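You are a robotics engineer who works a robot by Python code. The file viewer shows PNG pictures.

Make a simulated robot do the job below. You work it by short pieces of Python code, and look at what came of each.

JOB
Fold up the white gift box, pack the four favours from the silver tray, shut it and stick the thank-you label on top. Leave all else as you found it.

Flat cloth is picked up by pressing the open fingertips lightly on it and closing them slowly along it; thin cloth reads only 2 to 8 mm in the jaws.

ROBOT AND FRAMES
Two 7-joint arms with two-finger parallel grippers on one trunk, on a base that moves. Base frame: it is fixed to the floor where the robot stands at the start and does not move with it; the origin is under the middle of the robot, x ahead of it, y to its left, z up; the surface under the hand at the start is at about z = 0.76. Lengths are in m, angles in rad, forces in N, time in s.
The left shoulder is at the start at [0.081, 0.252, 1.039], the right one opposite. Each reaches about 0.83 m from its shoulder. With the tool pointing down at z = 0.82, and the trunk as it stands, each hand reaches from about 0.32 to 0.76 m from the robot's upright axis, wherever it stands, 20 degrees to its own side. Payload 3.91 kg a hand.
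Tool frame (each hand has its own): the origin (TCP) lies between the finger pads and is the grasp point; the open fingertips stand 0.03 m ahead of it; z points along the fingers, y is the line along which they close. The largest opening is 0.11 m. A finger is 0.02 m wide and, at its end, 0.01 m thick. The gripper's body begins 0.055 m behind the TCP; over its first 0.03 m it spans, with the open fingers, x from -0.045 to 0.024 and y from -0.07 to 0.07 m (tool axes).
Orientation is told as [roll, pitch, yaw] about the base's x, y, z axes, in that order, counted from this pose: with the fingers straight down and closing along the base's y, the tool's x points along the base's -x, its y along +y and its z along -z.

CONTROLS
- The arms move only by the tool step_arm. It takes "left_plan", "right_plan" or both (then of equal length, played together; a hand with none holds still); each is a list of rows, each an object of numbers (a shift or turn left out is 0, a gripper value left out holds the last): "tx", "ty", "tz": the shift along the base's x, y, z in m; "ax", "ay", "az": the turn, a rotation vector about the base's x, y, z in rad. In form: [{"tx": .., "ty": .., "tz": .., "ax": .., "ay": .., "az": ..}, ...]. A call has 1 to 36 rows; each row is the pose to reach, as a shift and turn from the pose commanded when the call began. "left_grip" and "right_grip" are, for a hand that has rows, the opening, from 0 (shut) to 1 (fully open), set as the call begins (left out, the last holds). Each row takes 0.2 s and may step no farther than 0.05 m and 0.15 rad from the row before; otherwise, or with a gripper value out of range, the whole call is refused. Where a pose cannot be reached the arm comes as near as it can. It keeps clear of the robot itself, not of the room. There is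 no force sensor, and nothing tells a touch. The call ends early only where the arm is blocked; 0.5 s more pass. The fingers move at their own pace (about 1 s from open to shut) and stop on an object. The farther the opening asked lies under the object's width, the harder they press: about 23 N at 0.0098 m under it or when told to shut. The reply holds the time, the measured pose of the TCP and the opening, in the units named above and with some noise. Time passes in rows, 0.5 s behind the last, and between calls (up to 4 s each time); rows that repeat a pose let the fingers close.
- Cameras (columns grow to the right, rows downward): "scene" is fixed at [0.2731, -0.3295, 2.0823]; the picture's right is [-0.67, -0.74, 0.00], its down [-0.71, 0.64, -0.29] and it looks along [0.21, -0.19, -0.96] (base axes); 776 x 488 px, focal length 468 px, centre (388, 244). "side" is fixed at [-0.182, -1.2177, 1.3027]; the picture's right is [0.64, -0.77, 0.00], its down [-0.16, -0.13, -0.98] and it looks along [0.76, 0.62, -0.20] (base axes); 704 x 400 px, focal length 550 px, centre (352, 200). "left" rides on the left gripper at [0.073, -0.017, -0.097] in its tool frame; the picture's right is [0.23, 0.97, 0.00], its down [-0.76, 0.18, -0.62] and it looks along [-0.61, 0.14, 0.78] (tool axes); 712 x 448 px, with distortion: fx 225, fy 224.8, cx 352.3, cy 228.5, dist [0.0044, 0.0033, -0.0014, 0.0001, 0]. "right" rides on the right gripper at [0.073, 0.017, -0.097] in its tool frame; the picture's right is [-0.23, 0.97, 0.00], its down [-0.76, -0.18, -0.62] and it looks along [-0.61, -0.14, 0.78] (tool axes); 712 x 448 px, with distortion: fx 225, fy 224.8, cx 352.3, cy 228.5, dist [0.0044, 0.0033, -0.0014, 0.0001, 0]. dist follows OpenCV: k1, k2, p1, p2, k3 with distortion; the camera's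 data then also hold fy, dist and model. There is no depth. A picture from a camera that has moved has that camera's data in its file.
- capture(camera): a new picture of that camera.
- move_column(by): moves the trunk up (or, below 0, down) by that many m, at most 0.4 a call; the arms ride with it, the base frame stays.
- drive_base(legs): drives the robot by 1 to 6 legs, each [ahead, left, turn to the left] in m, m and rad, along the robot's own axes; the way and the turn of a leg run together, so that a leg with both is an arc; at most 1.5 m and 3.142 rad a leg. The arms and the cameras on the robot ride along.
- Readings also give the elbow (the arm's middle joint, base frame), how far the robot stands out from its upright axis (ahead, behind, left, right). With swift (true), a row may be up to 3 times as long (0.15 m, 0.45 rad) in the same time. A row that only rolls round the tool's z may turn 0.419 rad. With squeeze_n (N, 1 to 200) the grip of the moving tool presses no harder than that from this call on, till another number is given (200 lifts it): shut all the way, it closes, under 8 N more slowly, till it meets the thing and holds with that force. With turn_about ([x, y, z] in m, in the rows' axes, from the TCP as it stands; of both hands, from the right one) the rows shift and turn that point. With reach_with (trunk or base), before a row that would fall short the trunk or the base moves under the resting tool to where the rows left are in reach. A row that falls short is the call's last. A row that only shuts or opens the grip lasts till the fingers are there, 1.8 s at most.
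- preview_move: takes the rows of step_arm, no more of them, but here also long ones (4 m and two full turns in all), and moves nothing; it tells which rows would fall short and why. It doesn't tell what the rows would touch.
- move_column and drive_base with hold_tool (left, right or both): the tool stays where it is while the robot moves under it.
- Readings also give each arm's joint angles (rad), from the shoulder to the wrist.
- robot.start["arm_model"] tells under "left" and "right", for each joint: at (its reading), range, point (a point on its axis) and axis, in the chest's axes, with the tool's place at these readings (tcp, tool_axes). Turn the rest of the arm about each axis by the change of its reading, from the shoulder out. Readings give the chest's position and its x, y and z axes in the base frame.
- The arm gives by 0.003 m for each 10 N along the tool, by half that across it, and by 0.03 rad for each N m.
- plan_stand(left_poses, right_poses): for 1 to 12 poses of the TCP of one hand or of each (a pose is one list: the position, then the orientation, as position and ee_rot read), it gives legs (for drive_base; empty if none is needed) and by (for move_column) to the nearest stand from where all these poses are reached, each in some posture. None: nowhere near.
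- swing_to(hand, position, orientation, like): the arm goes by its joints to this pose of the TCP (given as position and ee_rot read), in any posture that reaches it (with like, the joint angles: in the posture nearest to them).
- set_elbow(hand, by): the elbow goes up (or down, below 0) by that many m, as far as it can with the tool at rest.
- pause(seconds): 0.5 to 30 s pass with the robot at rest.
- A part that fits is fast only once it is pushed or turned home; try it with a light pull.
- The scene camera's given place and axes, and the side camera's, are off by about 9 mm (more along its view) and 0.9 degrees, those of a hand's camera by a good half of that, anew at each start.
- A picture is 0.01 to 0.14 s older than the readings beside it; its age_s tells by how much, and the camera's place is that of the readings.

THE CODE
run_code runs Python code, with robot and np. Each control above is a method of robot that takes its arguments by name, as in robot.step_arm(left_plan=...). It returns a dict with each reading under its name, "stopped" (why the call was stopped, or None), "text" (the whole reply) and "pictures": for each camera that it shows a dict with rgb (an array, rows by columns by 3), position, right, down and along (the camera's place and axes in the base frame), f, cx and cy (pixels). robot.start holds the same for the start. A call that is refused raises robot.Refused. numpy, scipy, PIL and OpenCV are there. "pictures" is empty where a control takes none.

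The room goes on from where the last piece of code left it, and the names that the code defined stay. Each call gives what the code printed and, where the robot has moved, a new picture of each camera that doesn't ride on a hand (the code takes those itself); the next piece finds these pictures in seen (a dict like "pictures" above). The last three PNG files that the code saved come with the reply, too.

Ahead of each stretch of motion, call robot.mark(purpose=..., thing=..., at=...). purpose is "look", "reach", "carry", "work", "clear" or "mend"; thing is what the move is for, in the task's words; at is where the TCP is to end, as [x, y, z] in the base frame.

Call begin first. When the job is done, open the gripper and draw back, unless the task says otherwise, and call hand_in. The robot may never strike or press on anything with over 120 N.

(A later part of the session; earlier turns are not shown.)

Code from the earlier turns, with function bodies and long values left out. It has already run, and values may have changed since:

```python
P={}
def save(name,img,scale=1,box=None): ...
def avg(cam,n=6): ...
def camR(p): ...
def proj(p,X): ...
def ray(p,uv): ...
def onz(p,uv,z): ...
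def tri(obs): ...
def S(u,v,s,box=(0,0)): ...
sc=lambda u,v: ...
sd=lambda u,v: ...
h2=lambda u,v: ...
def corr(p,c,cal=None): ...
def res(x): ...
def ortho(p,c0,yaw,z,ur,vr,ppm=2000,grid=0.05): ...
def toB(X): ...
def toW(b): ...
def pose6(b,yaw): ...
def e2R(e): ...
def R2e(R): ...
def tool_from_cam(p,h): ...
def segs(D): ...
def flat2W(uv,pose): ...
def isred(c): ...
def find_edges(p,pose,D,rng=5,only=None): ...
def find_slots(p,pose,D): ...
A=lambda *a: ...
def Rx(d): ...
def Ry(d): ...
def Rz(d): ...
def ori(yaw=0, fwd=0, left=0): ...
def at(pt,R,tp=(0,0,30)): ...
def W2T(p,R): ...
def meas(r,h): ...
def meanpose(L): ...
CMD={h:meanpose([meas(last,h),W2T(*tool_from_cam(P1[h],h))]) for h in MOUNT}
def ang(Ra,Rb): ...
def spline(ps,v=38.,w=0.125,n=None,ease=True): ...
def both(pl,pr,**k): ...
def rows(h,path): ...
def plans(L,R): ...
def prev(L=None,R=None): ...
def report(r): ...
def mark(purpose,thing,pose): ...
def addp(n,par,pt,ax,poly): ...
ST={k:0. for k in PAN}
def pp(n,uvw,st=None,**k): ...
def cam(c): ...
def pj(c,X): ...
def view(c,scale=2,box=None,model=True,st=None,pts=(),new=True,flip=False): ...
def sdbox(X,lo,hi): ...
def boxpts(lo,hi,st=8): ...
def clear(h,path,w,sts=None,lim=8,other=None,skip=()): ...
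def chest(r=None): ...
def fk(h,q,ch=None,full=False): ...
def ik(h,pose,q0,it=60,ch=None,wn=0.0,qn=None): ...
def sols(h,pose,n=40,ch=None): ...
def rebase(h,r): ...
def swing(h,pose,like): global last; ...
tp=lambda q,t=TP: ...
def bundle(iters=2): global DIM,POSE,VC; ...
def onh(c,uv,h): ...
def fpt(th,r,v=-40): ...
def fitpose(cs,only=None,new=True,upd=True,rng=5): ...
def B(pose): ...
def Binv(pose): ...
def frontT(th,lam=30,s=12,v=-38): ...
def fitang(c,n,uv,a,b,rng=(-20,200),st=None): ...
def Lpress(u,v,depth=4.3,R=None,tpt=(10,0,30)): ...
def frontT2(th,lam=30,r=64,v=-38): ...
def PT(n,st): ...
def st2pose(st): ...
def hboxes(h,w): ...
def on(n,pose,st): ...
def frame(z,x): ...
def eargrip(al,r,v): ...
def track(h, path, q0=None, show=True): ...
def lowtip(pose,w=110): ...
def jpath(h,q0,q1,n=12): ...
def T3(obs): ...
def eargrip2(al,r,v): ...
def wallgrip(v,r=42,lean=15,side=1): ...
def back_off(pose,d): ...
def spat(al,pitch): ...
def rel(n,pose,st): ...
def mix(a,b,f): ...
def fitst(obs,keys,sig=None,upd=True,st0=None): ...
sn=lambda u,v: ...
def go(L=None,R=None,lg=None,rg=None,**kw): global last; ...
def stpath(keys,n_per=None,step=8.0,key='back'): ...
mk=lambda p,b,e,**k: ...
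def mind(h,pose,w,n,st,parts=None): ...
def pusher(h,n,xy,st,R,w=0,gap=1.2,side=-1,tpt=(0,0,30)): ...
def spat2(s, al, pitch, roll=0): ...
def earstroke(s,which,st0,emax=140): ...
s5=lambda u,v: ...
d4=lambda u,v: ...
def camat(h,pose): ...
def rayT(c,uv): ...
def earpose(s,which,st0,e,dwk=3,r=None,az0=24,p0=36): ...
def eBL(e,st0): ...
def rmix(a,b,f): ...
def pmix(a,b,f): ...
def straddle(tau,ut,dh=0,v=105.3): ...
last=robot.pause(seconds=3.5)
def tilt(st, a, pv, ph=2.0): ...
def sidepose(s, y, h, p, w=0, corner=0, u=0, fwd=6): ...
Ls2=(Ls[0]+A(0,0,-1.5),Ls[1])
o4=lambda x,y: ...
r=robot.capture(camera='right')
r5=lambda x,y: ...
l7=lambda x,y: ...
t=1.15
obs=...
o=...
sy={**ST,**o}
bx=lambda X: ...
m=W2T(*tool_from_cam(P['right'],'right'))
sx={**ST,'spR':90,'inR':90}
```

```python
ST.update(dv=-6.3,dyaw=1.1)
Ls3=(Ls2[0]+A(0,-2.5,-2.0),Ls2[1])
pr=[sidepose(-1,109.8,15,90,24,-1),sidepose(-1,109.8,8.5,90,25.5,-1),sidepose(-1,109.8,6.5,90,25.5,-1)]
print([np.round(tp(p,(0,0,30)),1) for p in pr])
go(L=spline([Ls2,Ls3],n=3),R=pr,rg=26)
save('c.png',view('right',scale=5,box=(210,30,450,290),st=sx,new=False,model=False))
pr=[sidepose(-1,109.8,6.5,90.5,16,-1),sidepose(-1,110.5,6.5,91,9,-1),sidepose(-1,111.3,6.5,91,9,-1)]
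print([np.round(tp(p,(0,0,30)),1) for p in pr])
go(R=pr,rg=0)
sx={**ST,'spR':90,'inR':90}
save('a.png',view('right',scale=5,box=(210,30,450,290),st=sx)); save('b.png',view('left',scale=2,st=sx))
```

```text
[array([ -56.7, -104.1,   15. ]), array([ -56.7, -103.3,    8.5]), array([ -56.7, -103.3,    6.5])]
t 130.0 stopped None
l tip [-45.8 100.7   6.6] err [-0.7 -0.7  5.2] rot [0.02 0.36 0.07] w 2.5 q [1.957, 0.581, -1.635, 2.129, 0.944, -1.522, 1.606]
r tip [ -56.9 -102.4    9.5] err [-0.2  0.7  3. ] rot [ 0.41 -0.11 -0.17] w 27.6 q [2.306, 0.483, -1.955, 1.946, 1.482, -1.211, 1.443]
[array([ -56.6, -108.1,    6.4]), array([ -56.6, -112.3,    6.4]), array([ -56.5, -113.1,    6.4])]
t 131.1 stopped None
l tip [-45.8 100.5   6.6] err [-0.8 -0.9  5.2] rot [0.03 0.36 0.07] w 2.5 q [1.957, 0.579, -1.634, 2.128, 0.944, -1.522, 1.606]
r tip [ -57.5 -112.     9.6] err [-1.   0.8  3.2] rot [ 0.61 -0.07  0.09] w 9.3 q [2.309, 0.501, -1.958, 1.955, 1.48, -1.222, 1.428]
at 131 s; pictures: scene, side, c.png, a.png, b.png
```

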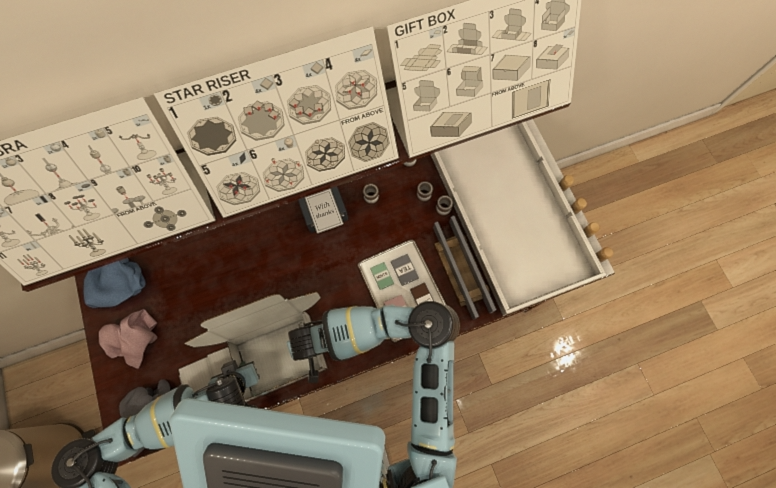

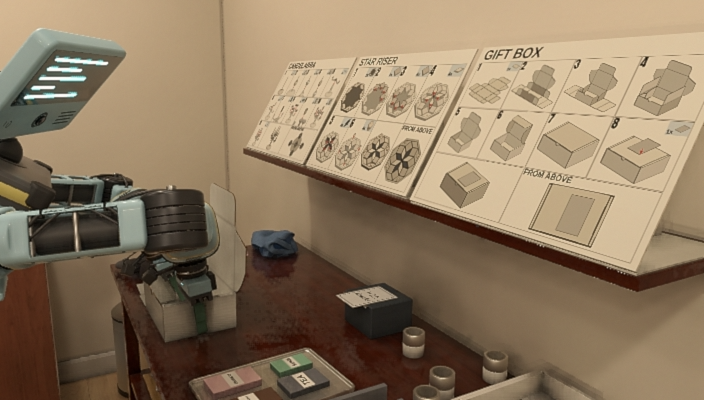

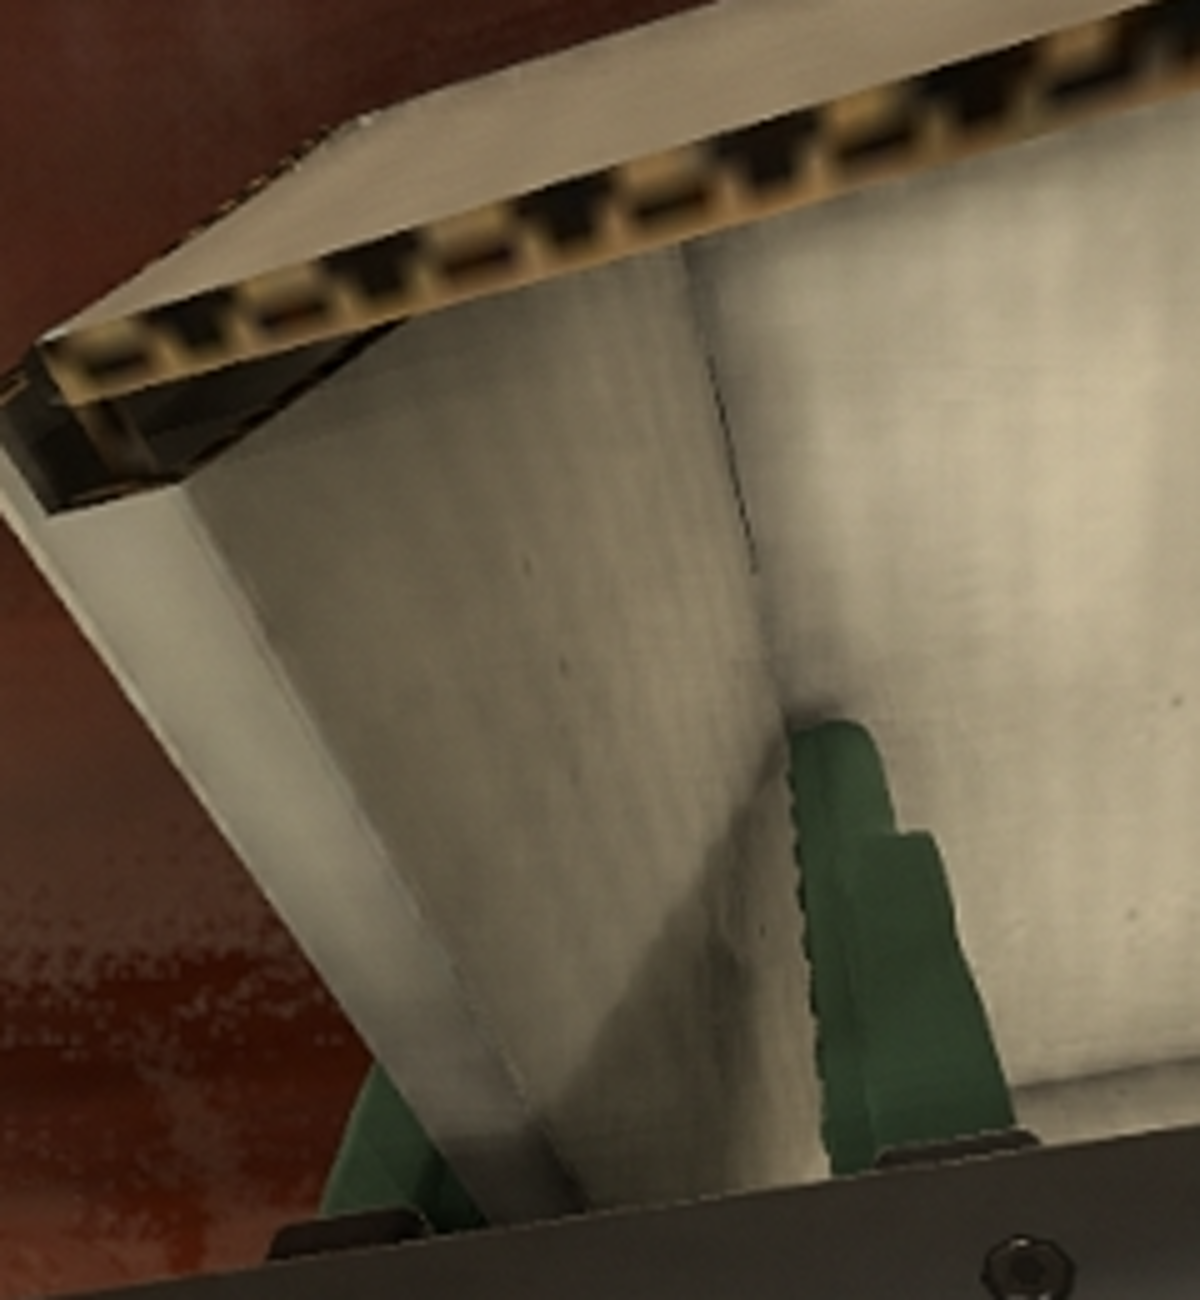

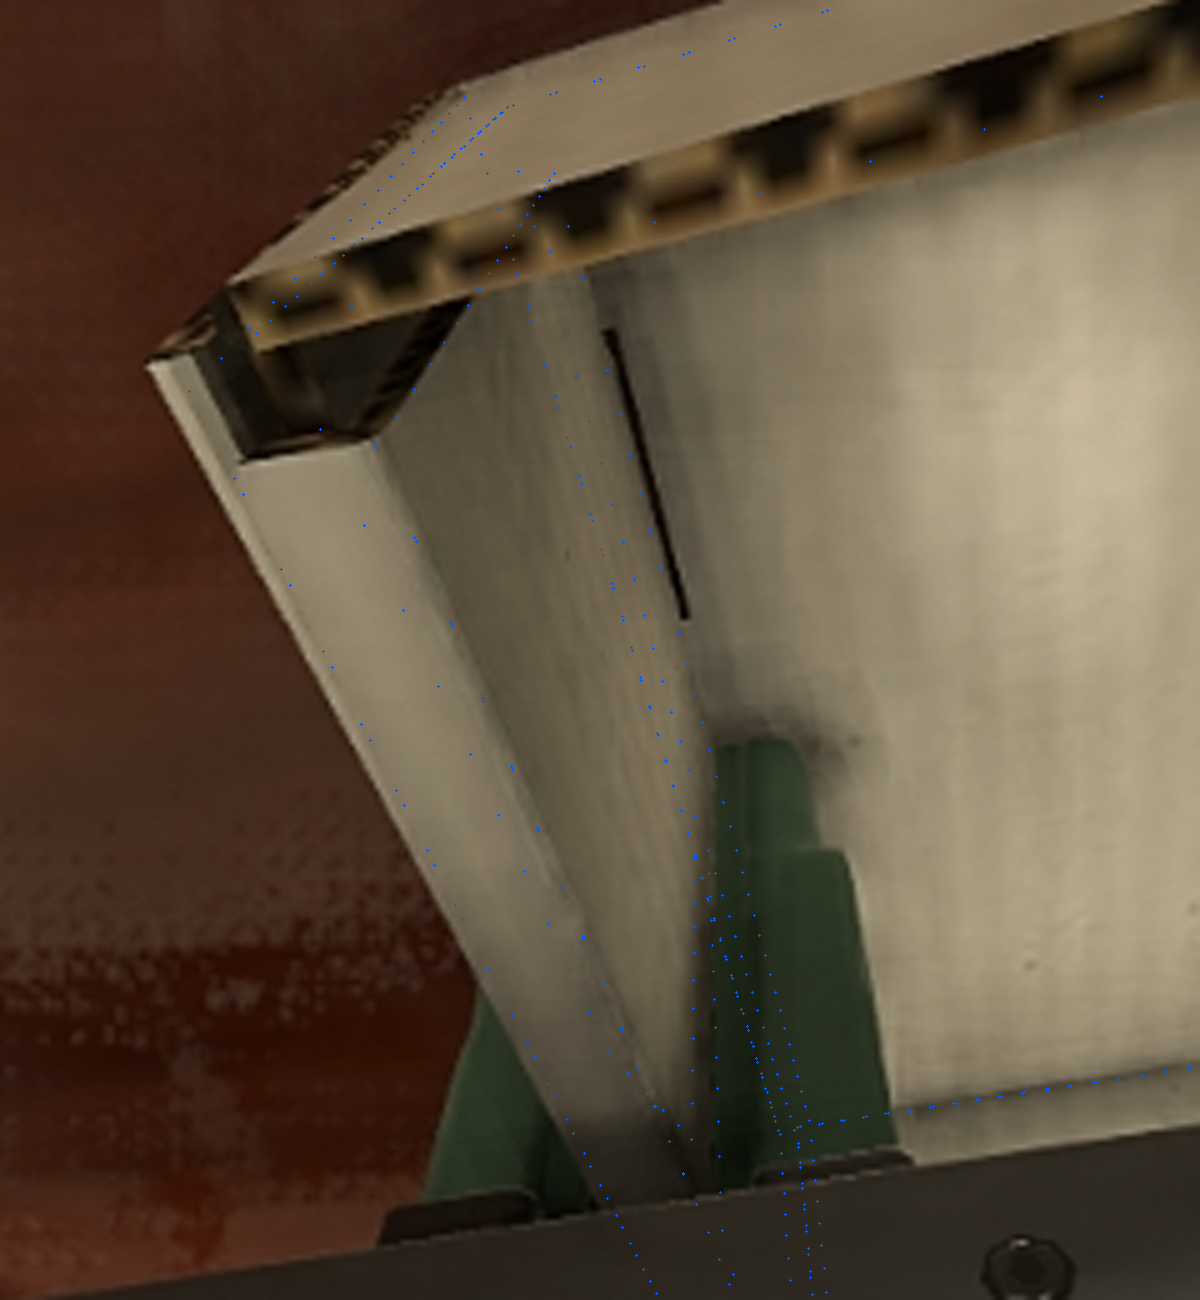

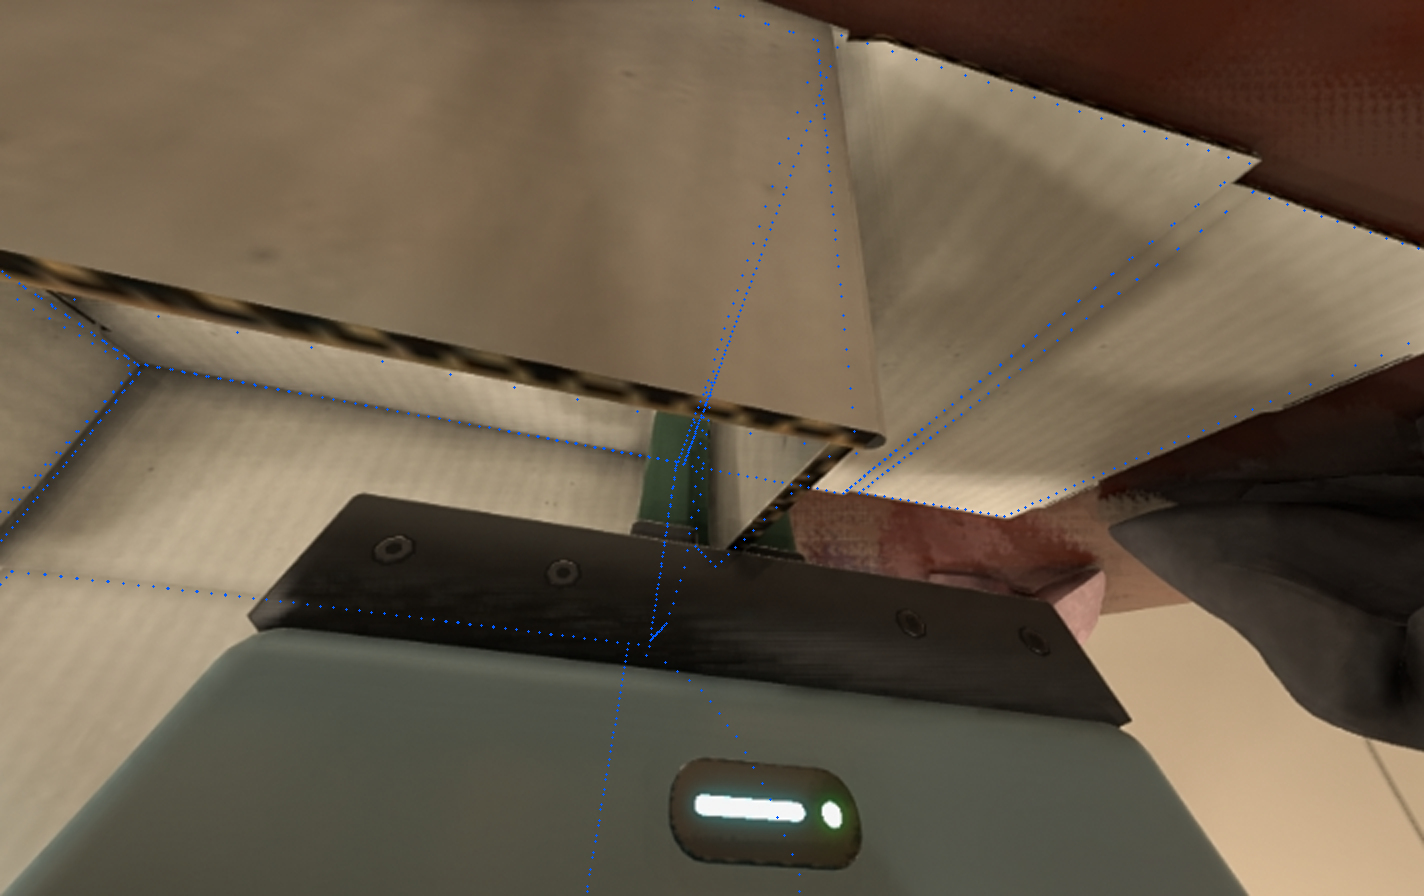

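```python
P['right']=avg('right',10); P['left']=avg('left',10)
def enh(im,g=1.0):
    im=im.astype(float); lo,hi=np.percentile(im,0.5),np.percentile(im,99.5); return (np.clip((im-lo)/(hi-lo),0,1)**g*255).astype(np.uint8)
save('a.png',enh(P['right']['rgb'][70:200,300:400]),10); save('b.png',enh(P['left']['rgb'][130:210,0:110]),11)
save('c.png',view('side',scale=8,box=(140,270,250,350),st=sx))
```

```text
at 131 s; pictures: a.png, b.png, c.png
```

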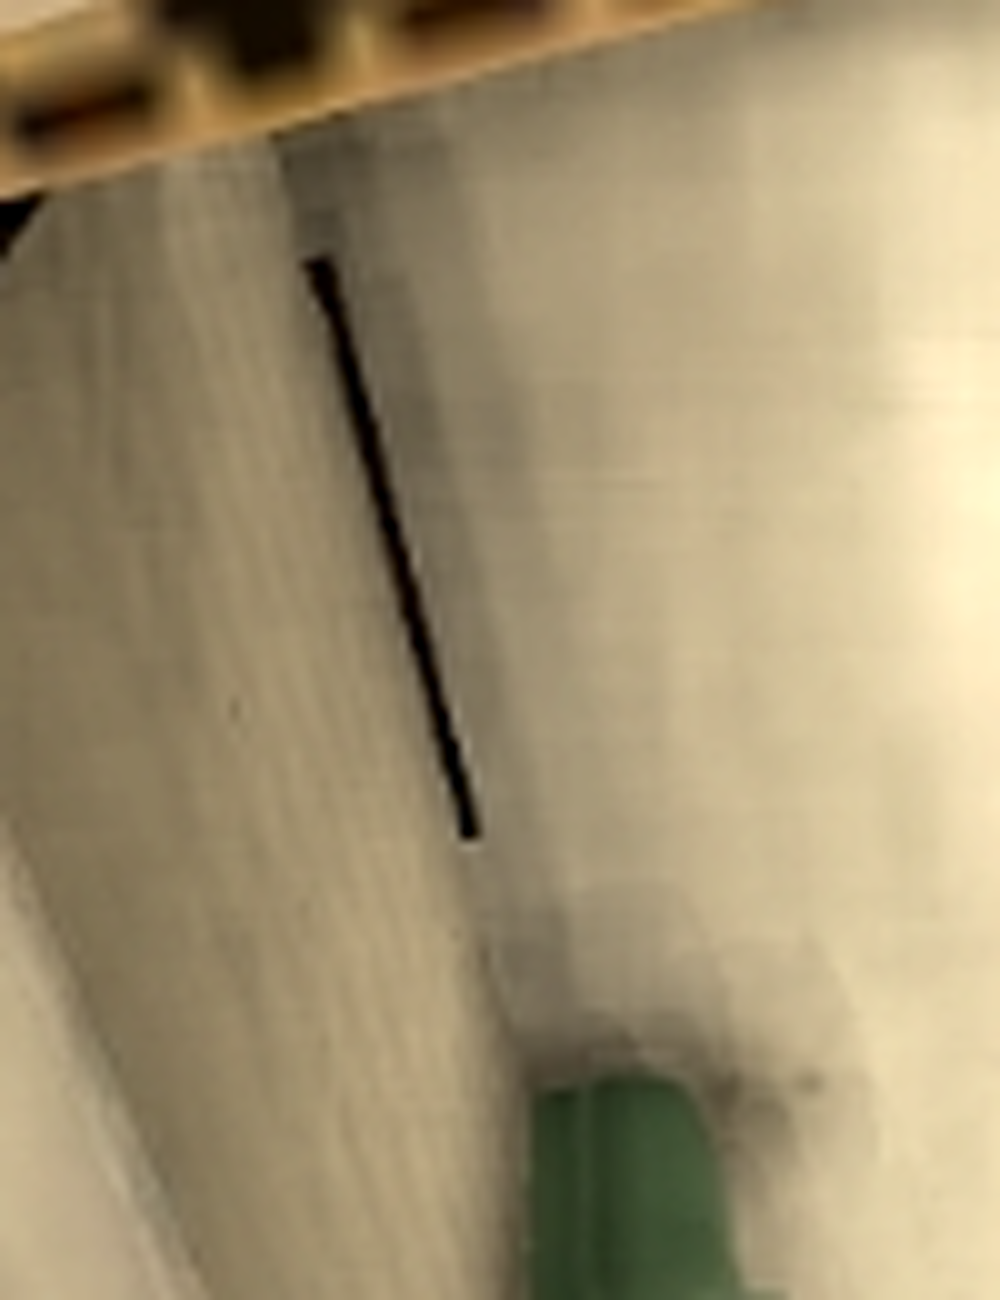

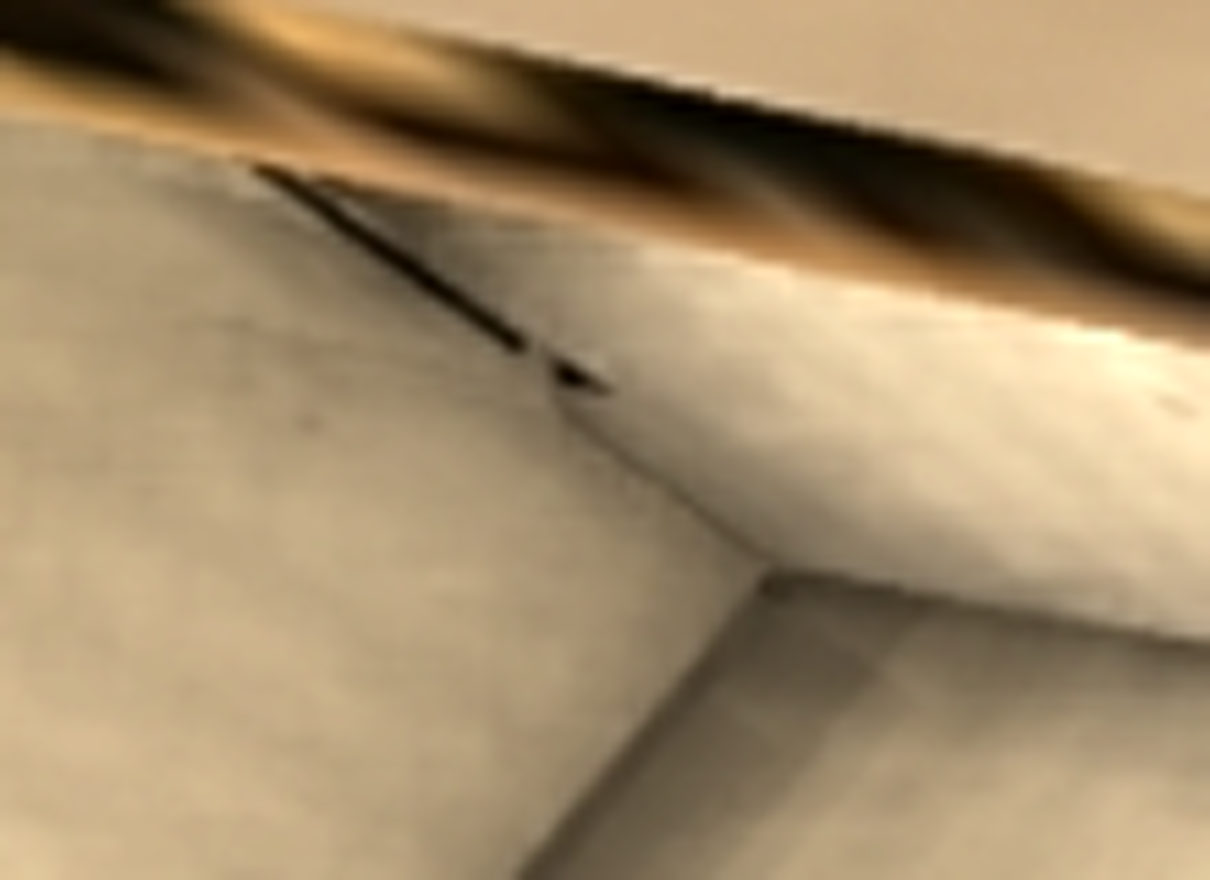

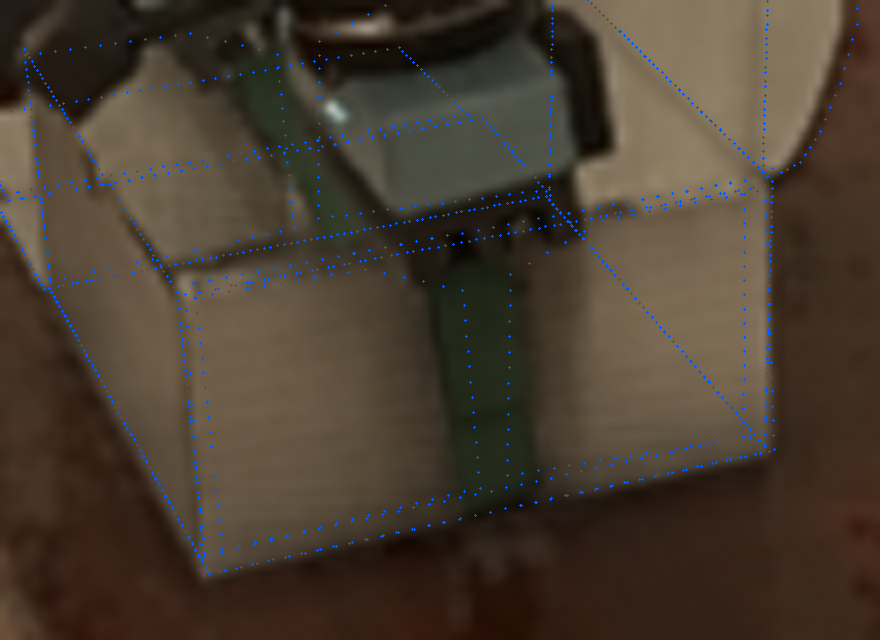

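```python
ks=[(11,3,7.0),(16,7,7.5),(20.5,10.5,8),(23.5,13,8),(24,13.5,6.5)]
pr=[sidepose(-1,110.6,h,90.6,9,-1,u=u,fwd=f) for f,u,h in ks]
clear('right',pr,9,sx,other=(Ls3,2),lim=10)
prev(R=pr)
mark('work','white gift box: press the right wall top down so the tabs click',pr[-1])
go(R=pr,rg=0,squeeze_n=10)
P['right']=avg('right',8); P['left']=avg('left',8)
save('a.png',view('right',scale=2,st=sx,new=False)); save('b.png',enh(P['left']['rgb'][130:210,0:110]),11)
save('c.png',view('side',scale=8,box=(140,270,250,350),st=sx))
```

```text
clear right {('tip+', 'base'): (1.1, 4), ('tip+', 'eFR'): (3.4, 1), ('tip+', 'eBR'): (3.4, 0), ('tip+', 'outR'): (6.9, 4), ('tip+', 'inR'): (0.4, 4), ('tip+', 'table'): (2.0, 4), ('fin+', 'eFR'): (3.6, 4), ('fin+', 'eBR'): (3.7, 4), ('fin+', 'outR'): (7.1, 4), ('fin+', 'spR'): (1.2, 4), ('fin+', 'inR'): (0.7, 4), ('tip-', 'base'): (2.5, 4), ('tip-', 'eFR'): (5.3, 0), ('tip-', 'eBR'): (5.3, 3), ('tip-', 'outR'): (1.8, 0), ('tip-', 'inR'): (8.3, 0), ('tip-', 'table'): (2.2, 4), ('fin-', 'eFR'): (4.9, 4), ('fin-', 'eBR'): (5.1, 0), ('fin-', 'outR'): (1.3, 0), ('fin-', 'spR'): (1.3, 0), ('fin-', 'inR'): (7.8, 0), ('body', 'eFR'): (-1.3, 4), ('body', 'outR'): (-3.7, 4), ('body', 'spR'): (-3.9, 4), ('body', 'inR'): (-3.9, 4)}
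preview: every row is in reach
t 132.5 stopped None
l tip [-46.4  99.1   6.9] err [-1.4 -2.2  5.5] rot [-0.15  0.37 -0.21] w 2.5 q [1.967, 0.581, -1.627, 2.136, 0.953, -1.527, 1.604]
r tip [ -43.6 -111.3   11.2] err [-0.   0.8  5. ] rot [ 0.18  1.08 -0.23] w 9.1 q [2.347, 0.51, -2.025, 2.126, 1.103, -1.211, 1.717]
at 132 s; pictures: scene, side, a.png, b.png, c.png
```

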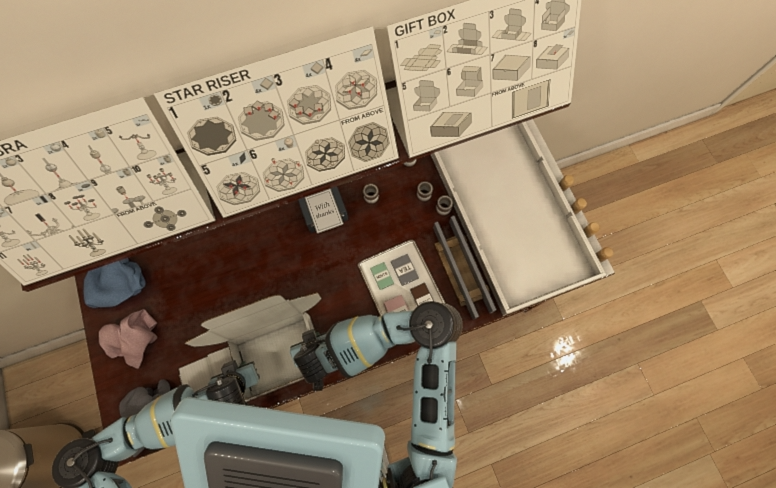

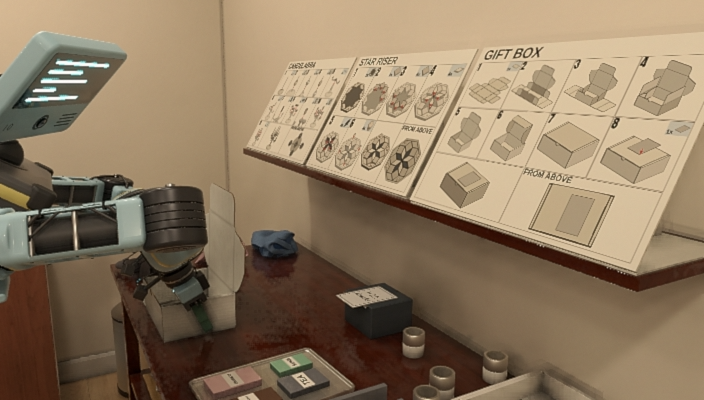

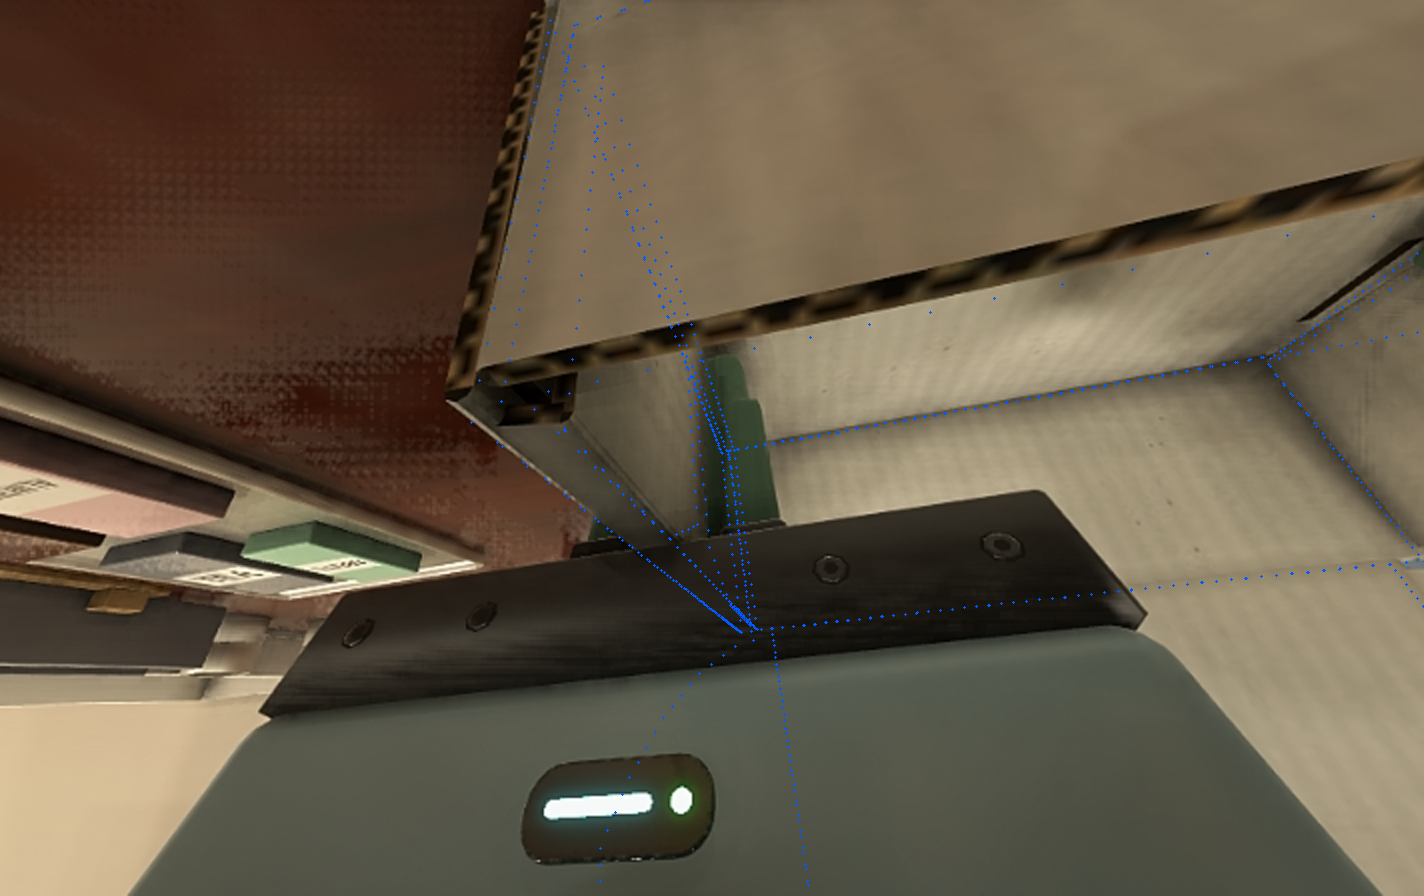

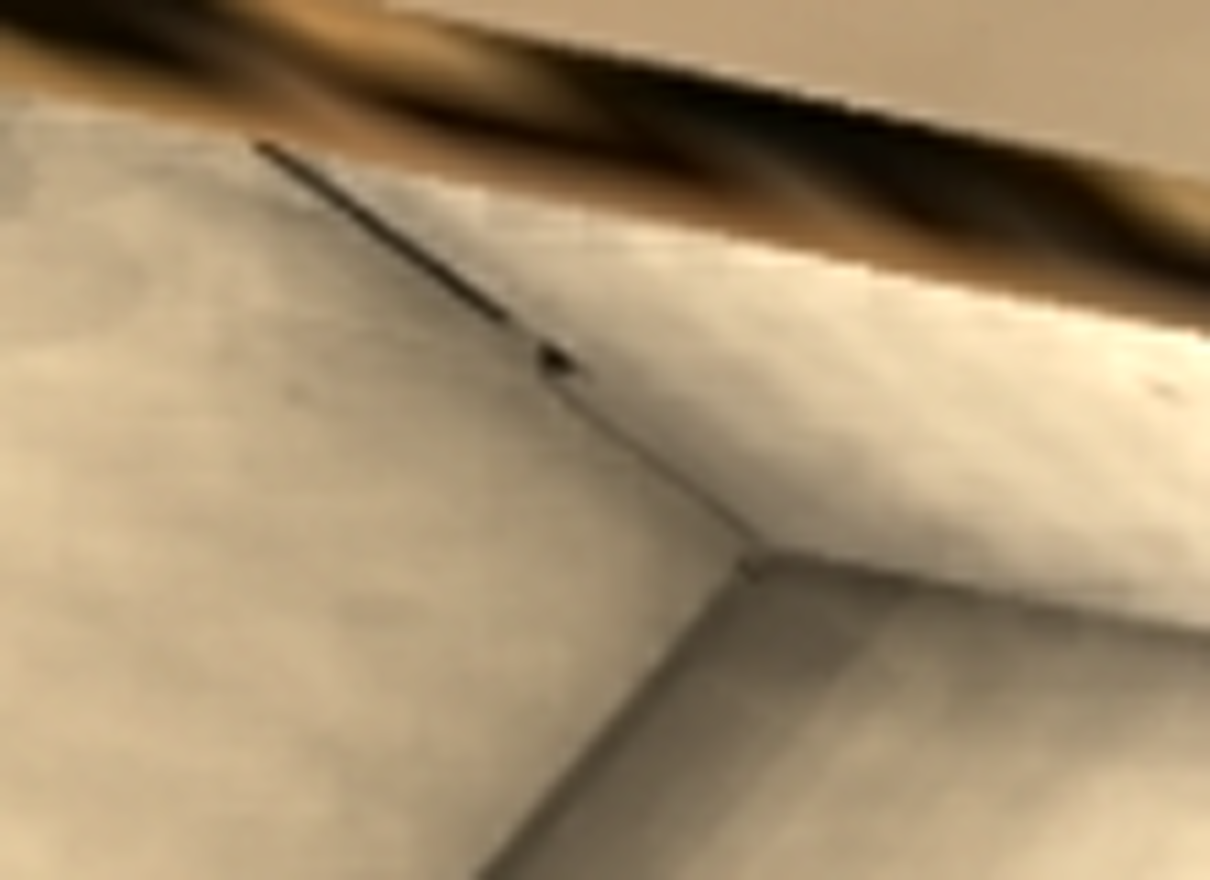

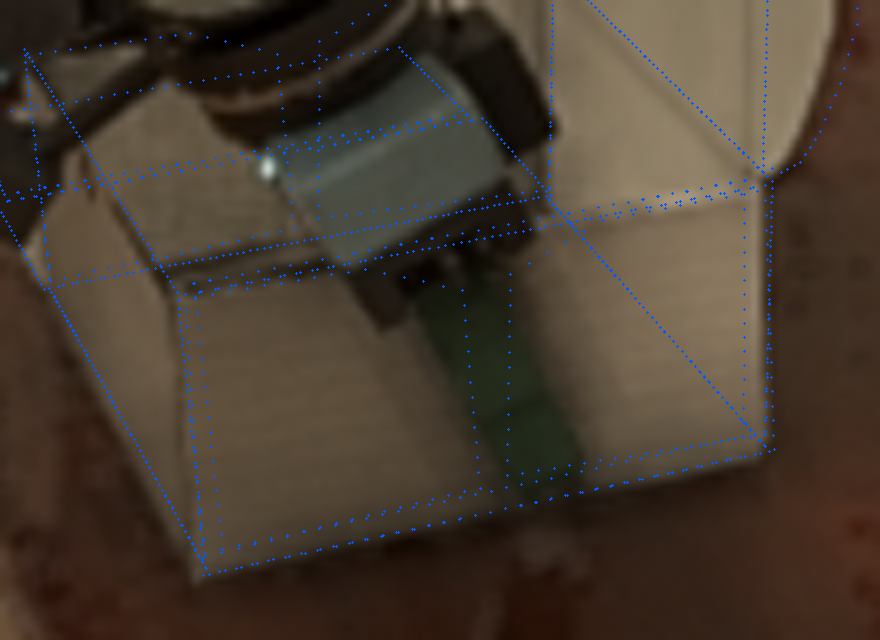

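```python
r0=CMD['right']
pr=[(r0[0]+A(0,0,-d),r0[1]) for d in (3,6)]
go(R=pr)
P['right']=avg('right',8); P['left']=avg('left',8)
save('a.png',P['right']['rgb'],8,(210,150,400,290)); save('b.png',enh(P['left']['rgb'][130:210,0:110]),11)
```

```text
t 133.1 stopped None
l tip [-46.5  99.1   6.9] err [-1.4 -2.1  5.5] rot [-0.15  0.37 -0.15] w 2.5 q [1.965, 0.581, -1.627, 2.133, 0.953, -1.527, 1.602]
r tip [ -43.2 -111.4   10.6] err [ 0.3  0.7 10.3] rot [ 0.12  0.83 -0.31] w 9.1 q [2.342, 0.508, -2.025, 2.124, 1.094, -1.215, 1.721]
at 133 s; pictures: scene, side, a.png, b.png
```

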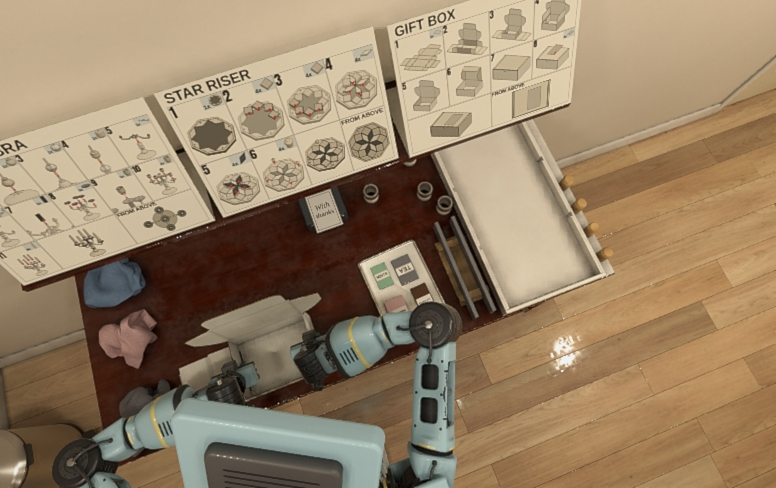

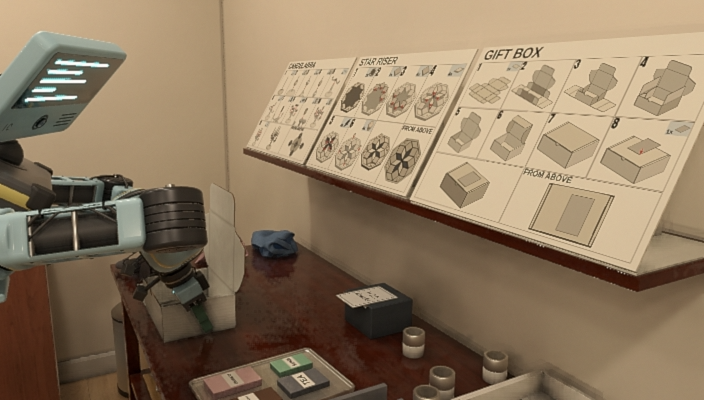

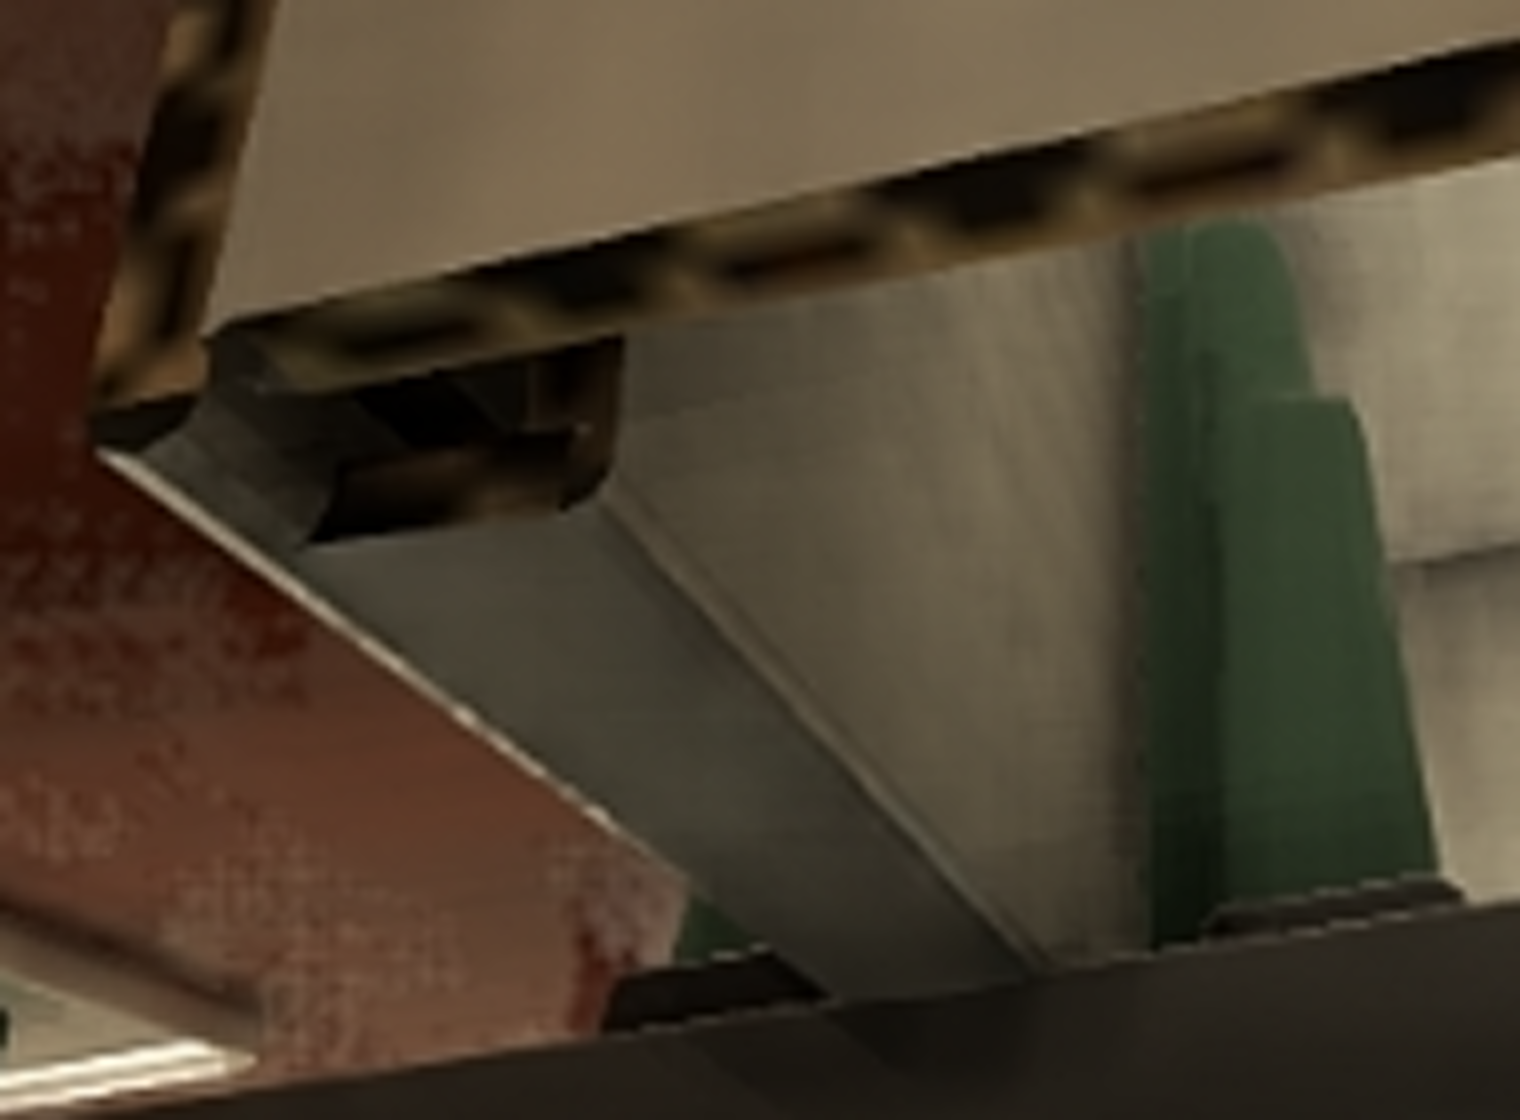

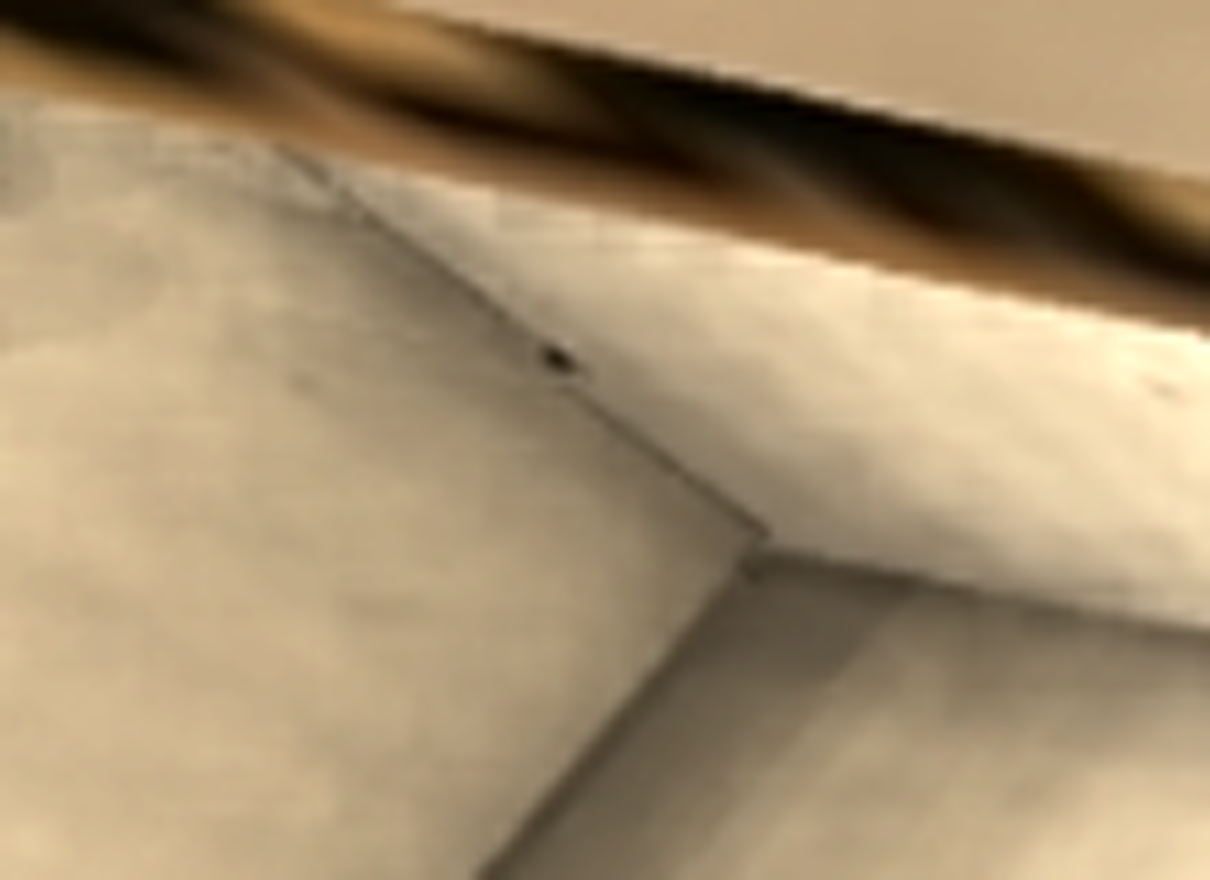

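```python
r0=CMD['right']; Rk=(r0[0]+A(0,0.5,11.5),Ry(0.9)@r0[1]); Rk=at(tp(r0,(0,0,30))+A(0.3,0.5,11.5),Rk[1])
mark('work','white gift box: check the right tabs',Rk)
go(R=[pmix(r0,Rk,0.6),Rk],rg=20,squeeze_n=200)
P['right']=avg('right',8); P['left']=avg('left',8)
save('a.png',P['right']['rgb'],8,(210,150,400,290)); save('b.png',enh(P['left']['rgb'][130:210,0:110]),11)
save('c.png',view('left',scale=2,st=sx,new=False))
```

```text
t 134.1 stopped None
l tip [-46.5  99.1   6.9] err [-1.4 -2.2  5.5] rot [-0.14  0.37 -0.14] w 2.5 q [1.967, 0.583, -1.627, 2.136, 0.953, -1.527, 1.604]
r tip [ -42.7 -112.3   13.2] err [ 0.  -0.7  1.3] rot [-0.04  0.04 -0.05] w 20.4 q [2.346, 0.511, -2.019, 2.128, 1.101, -1.22, 1.712]
at 134 s; pictures: scene, side, a.png, b.png, c.png
```

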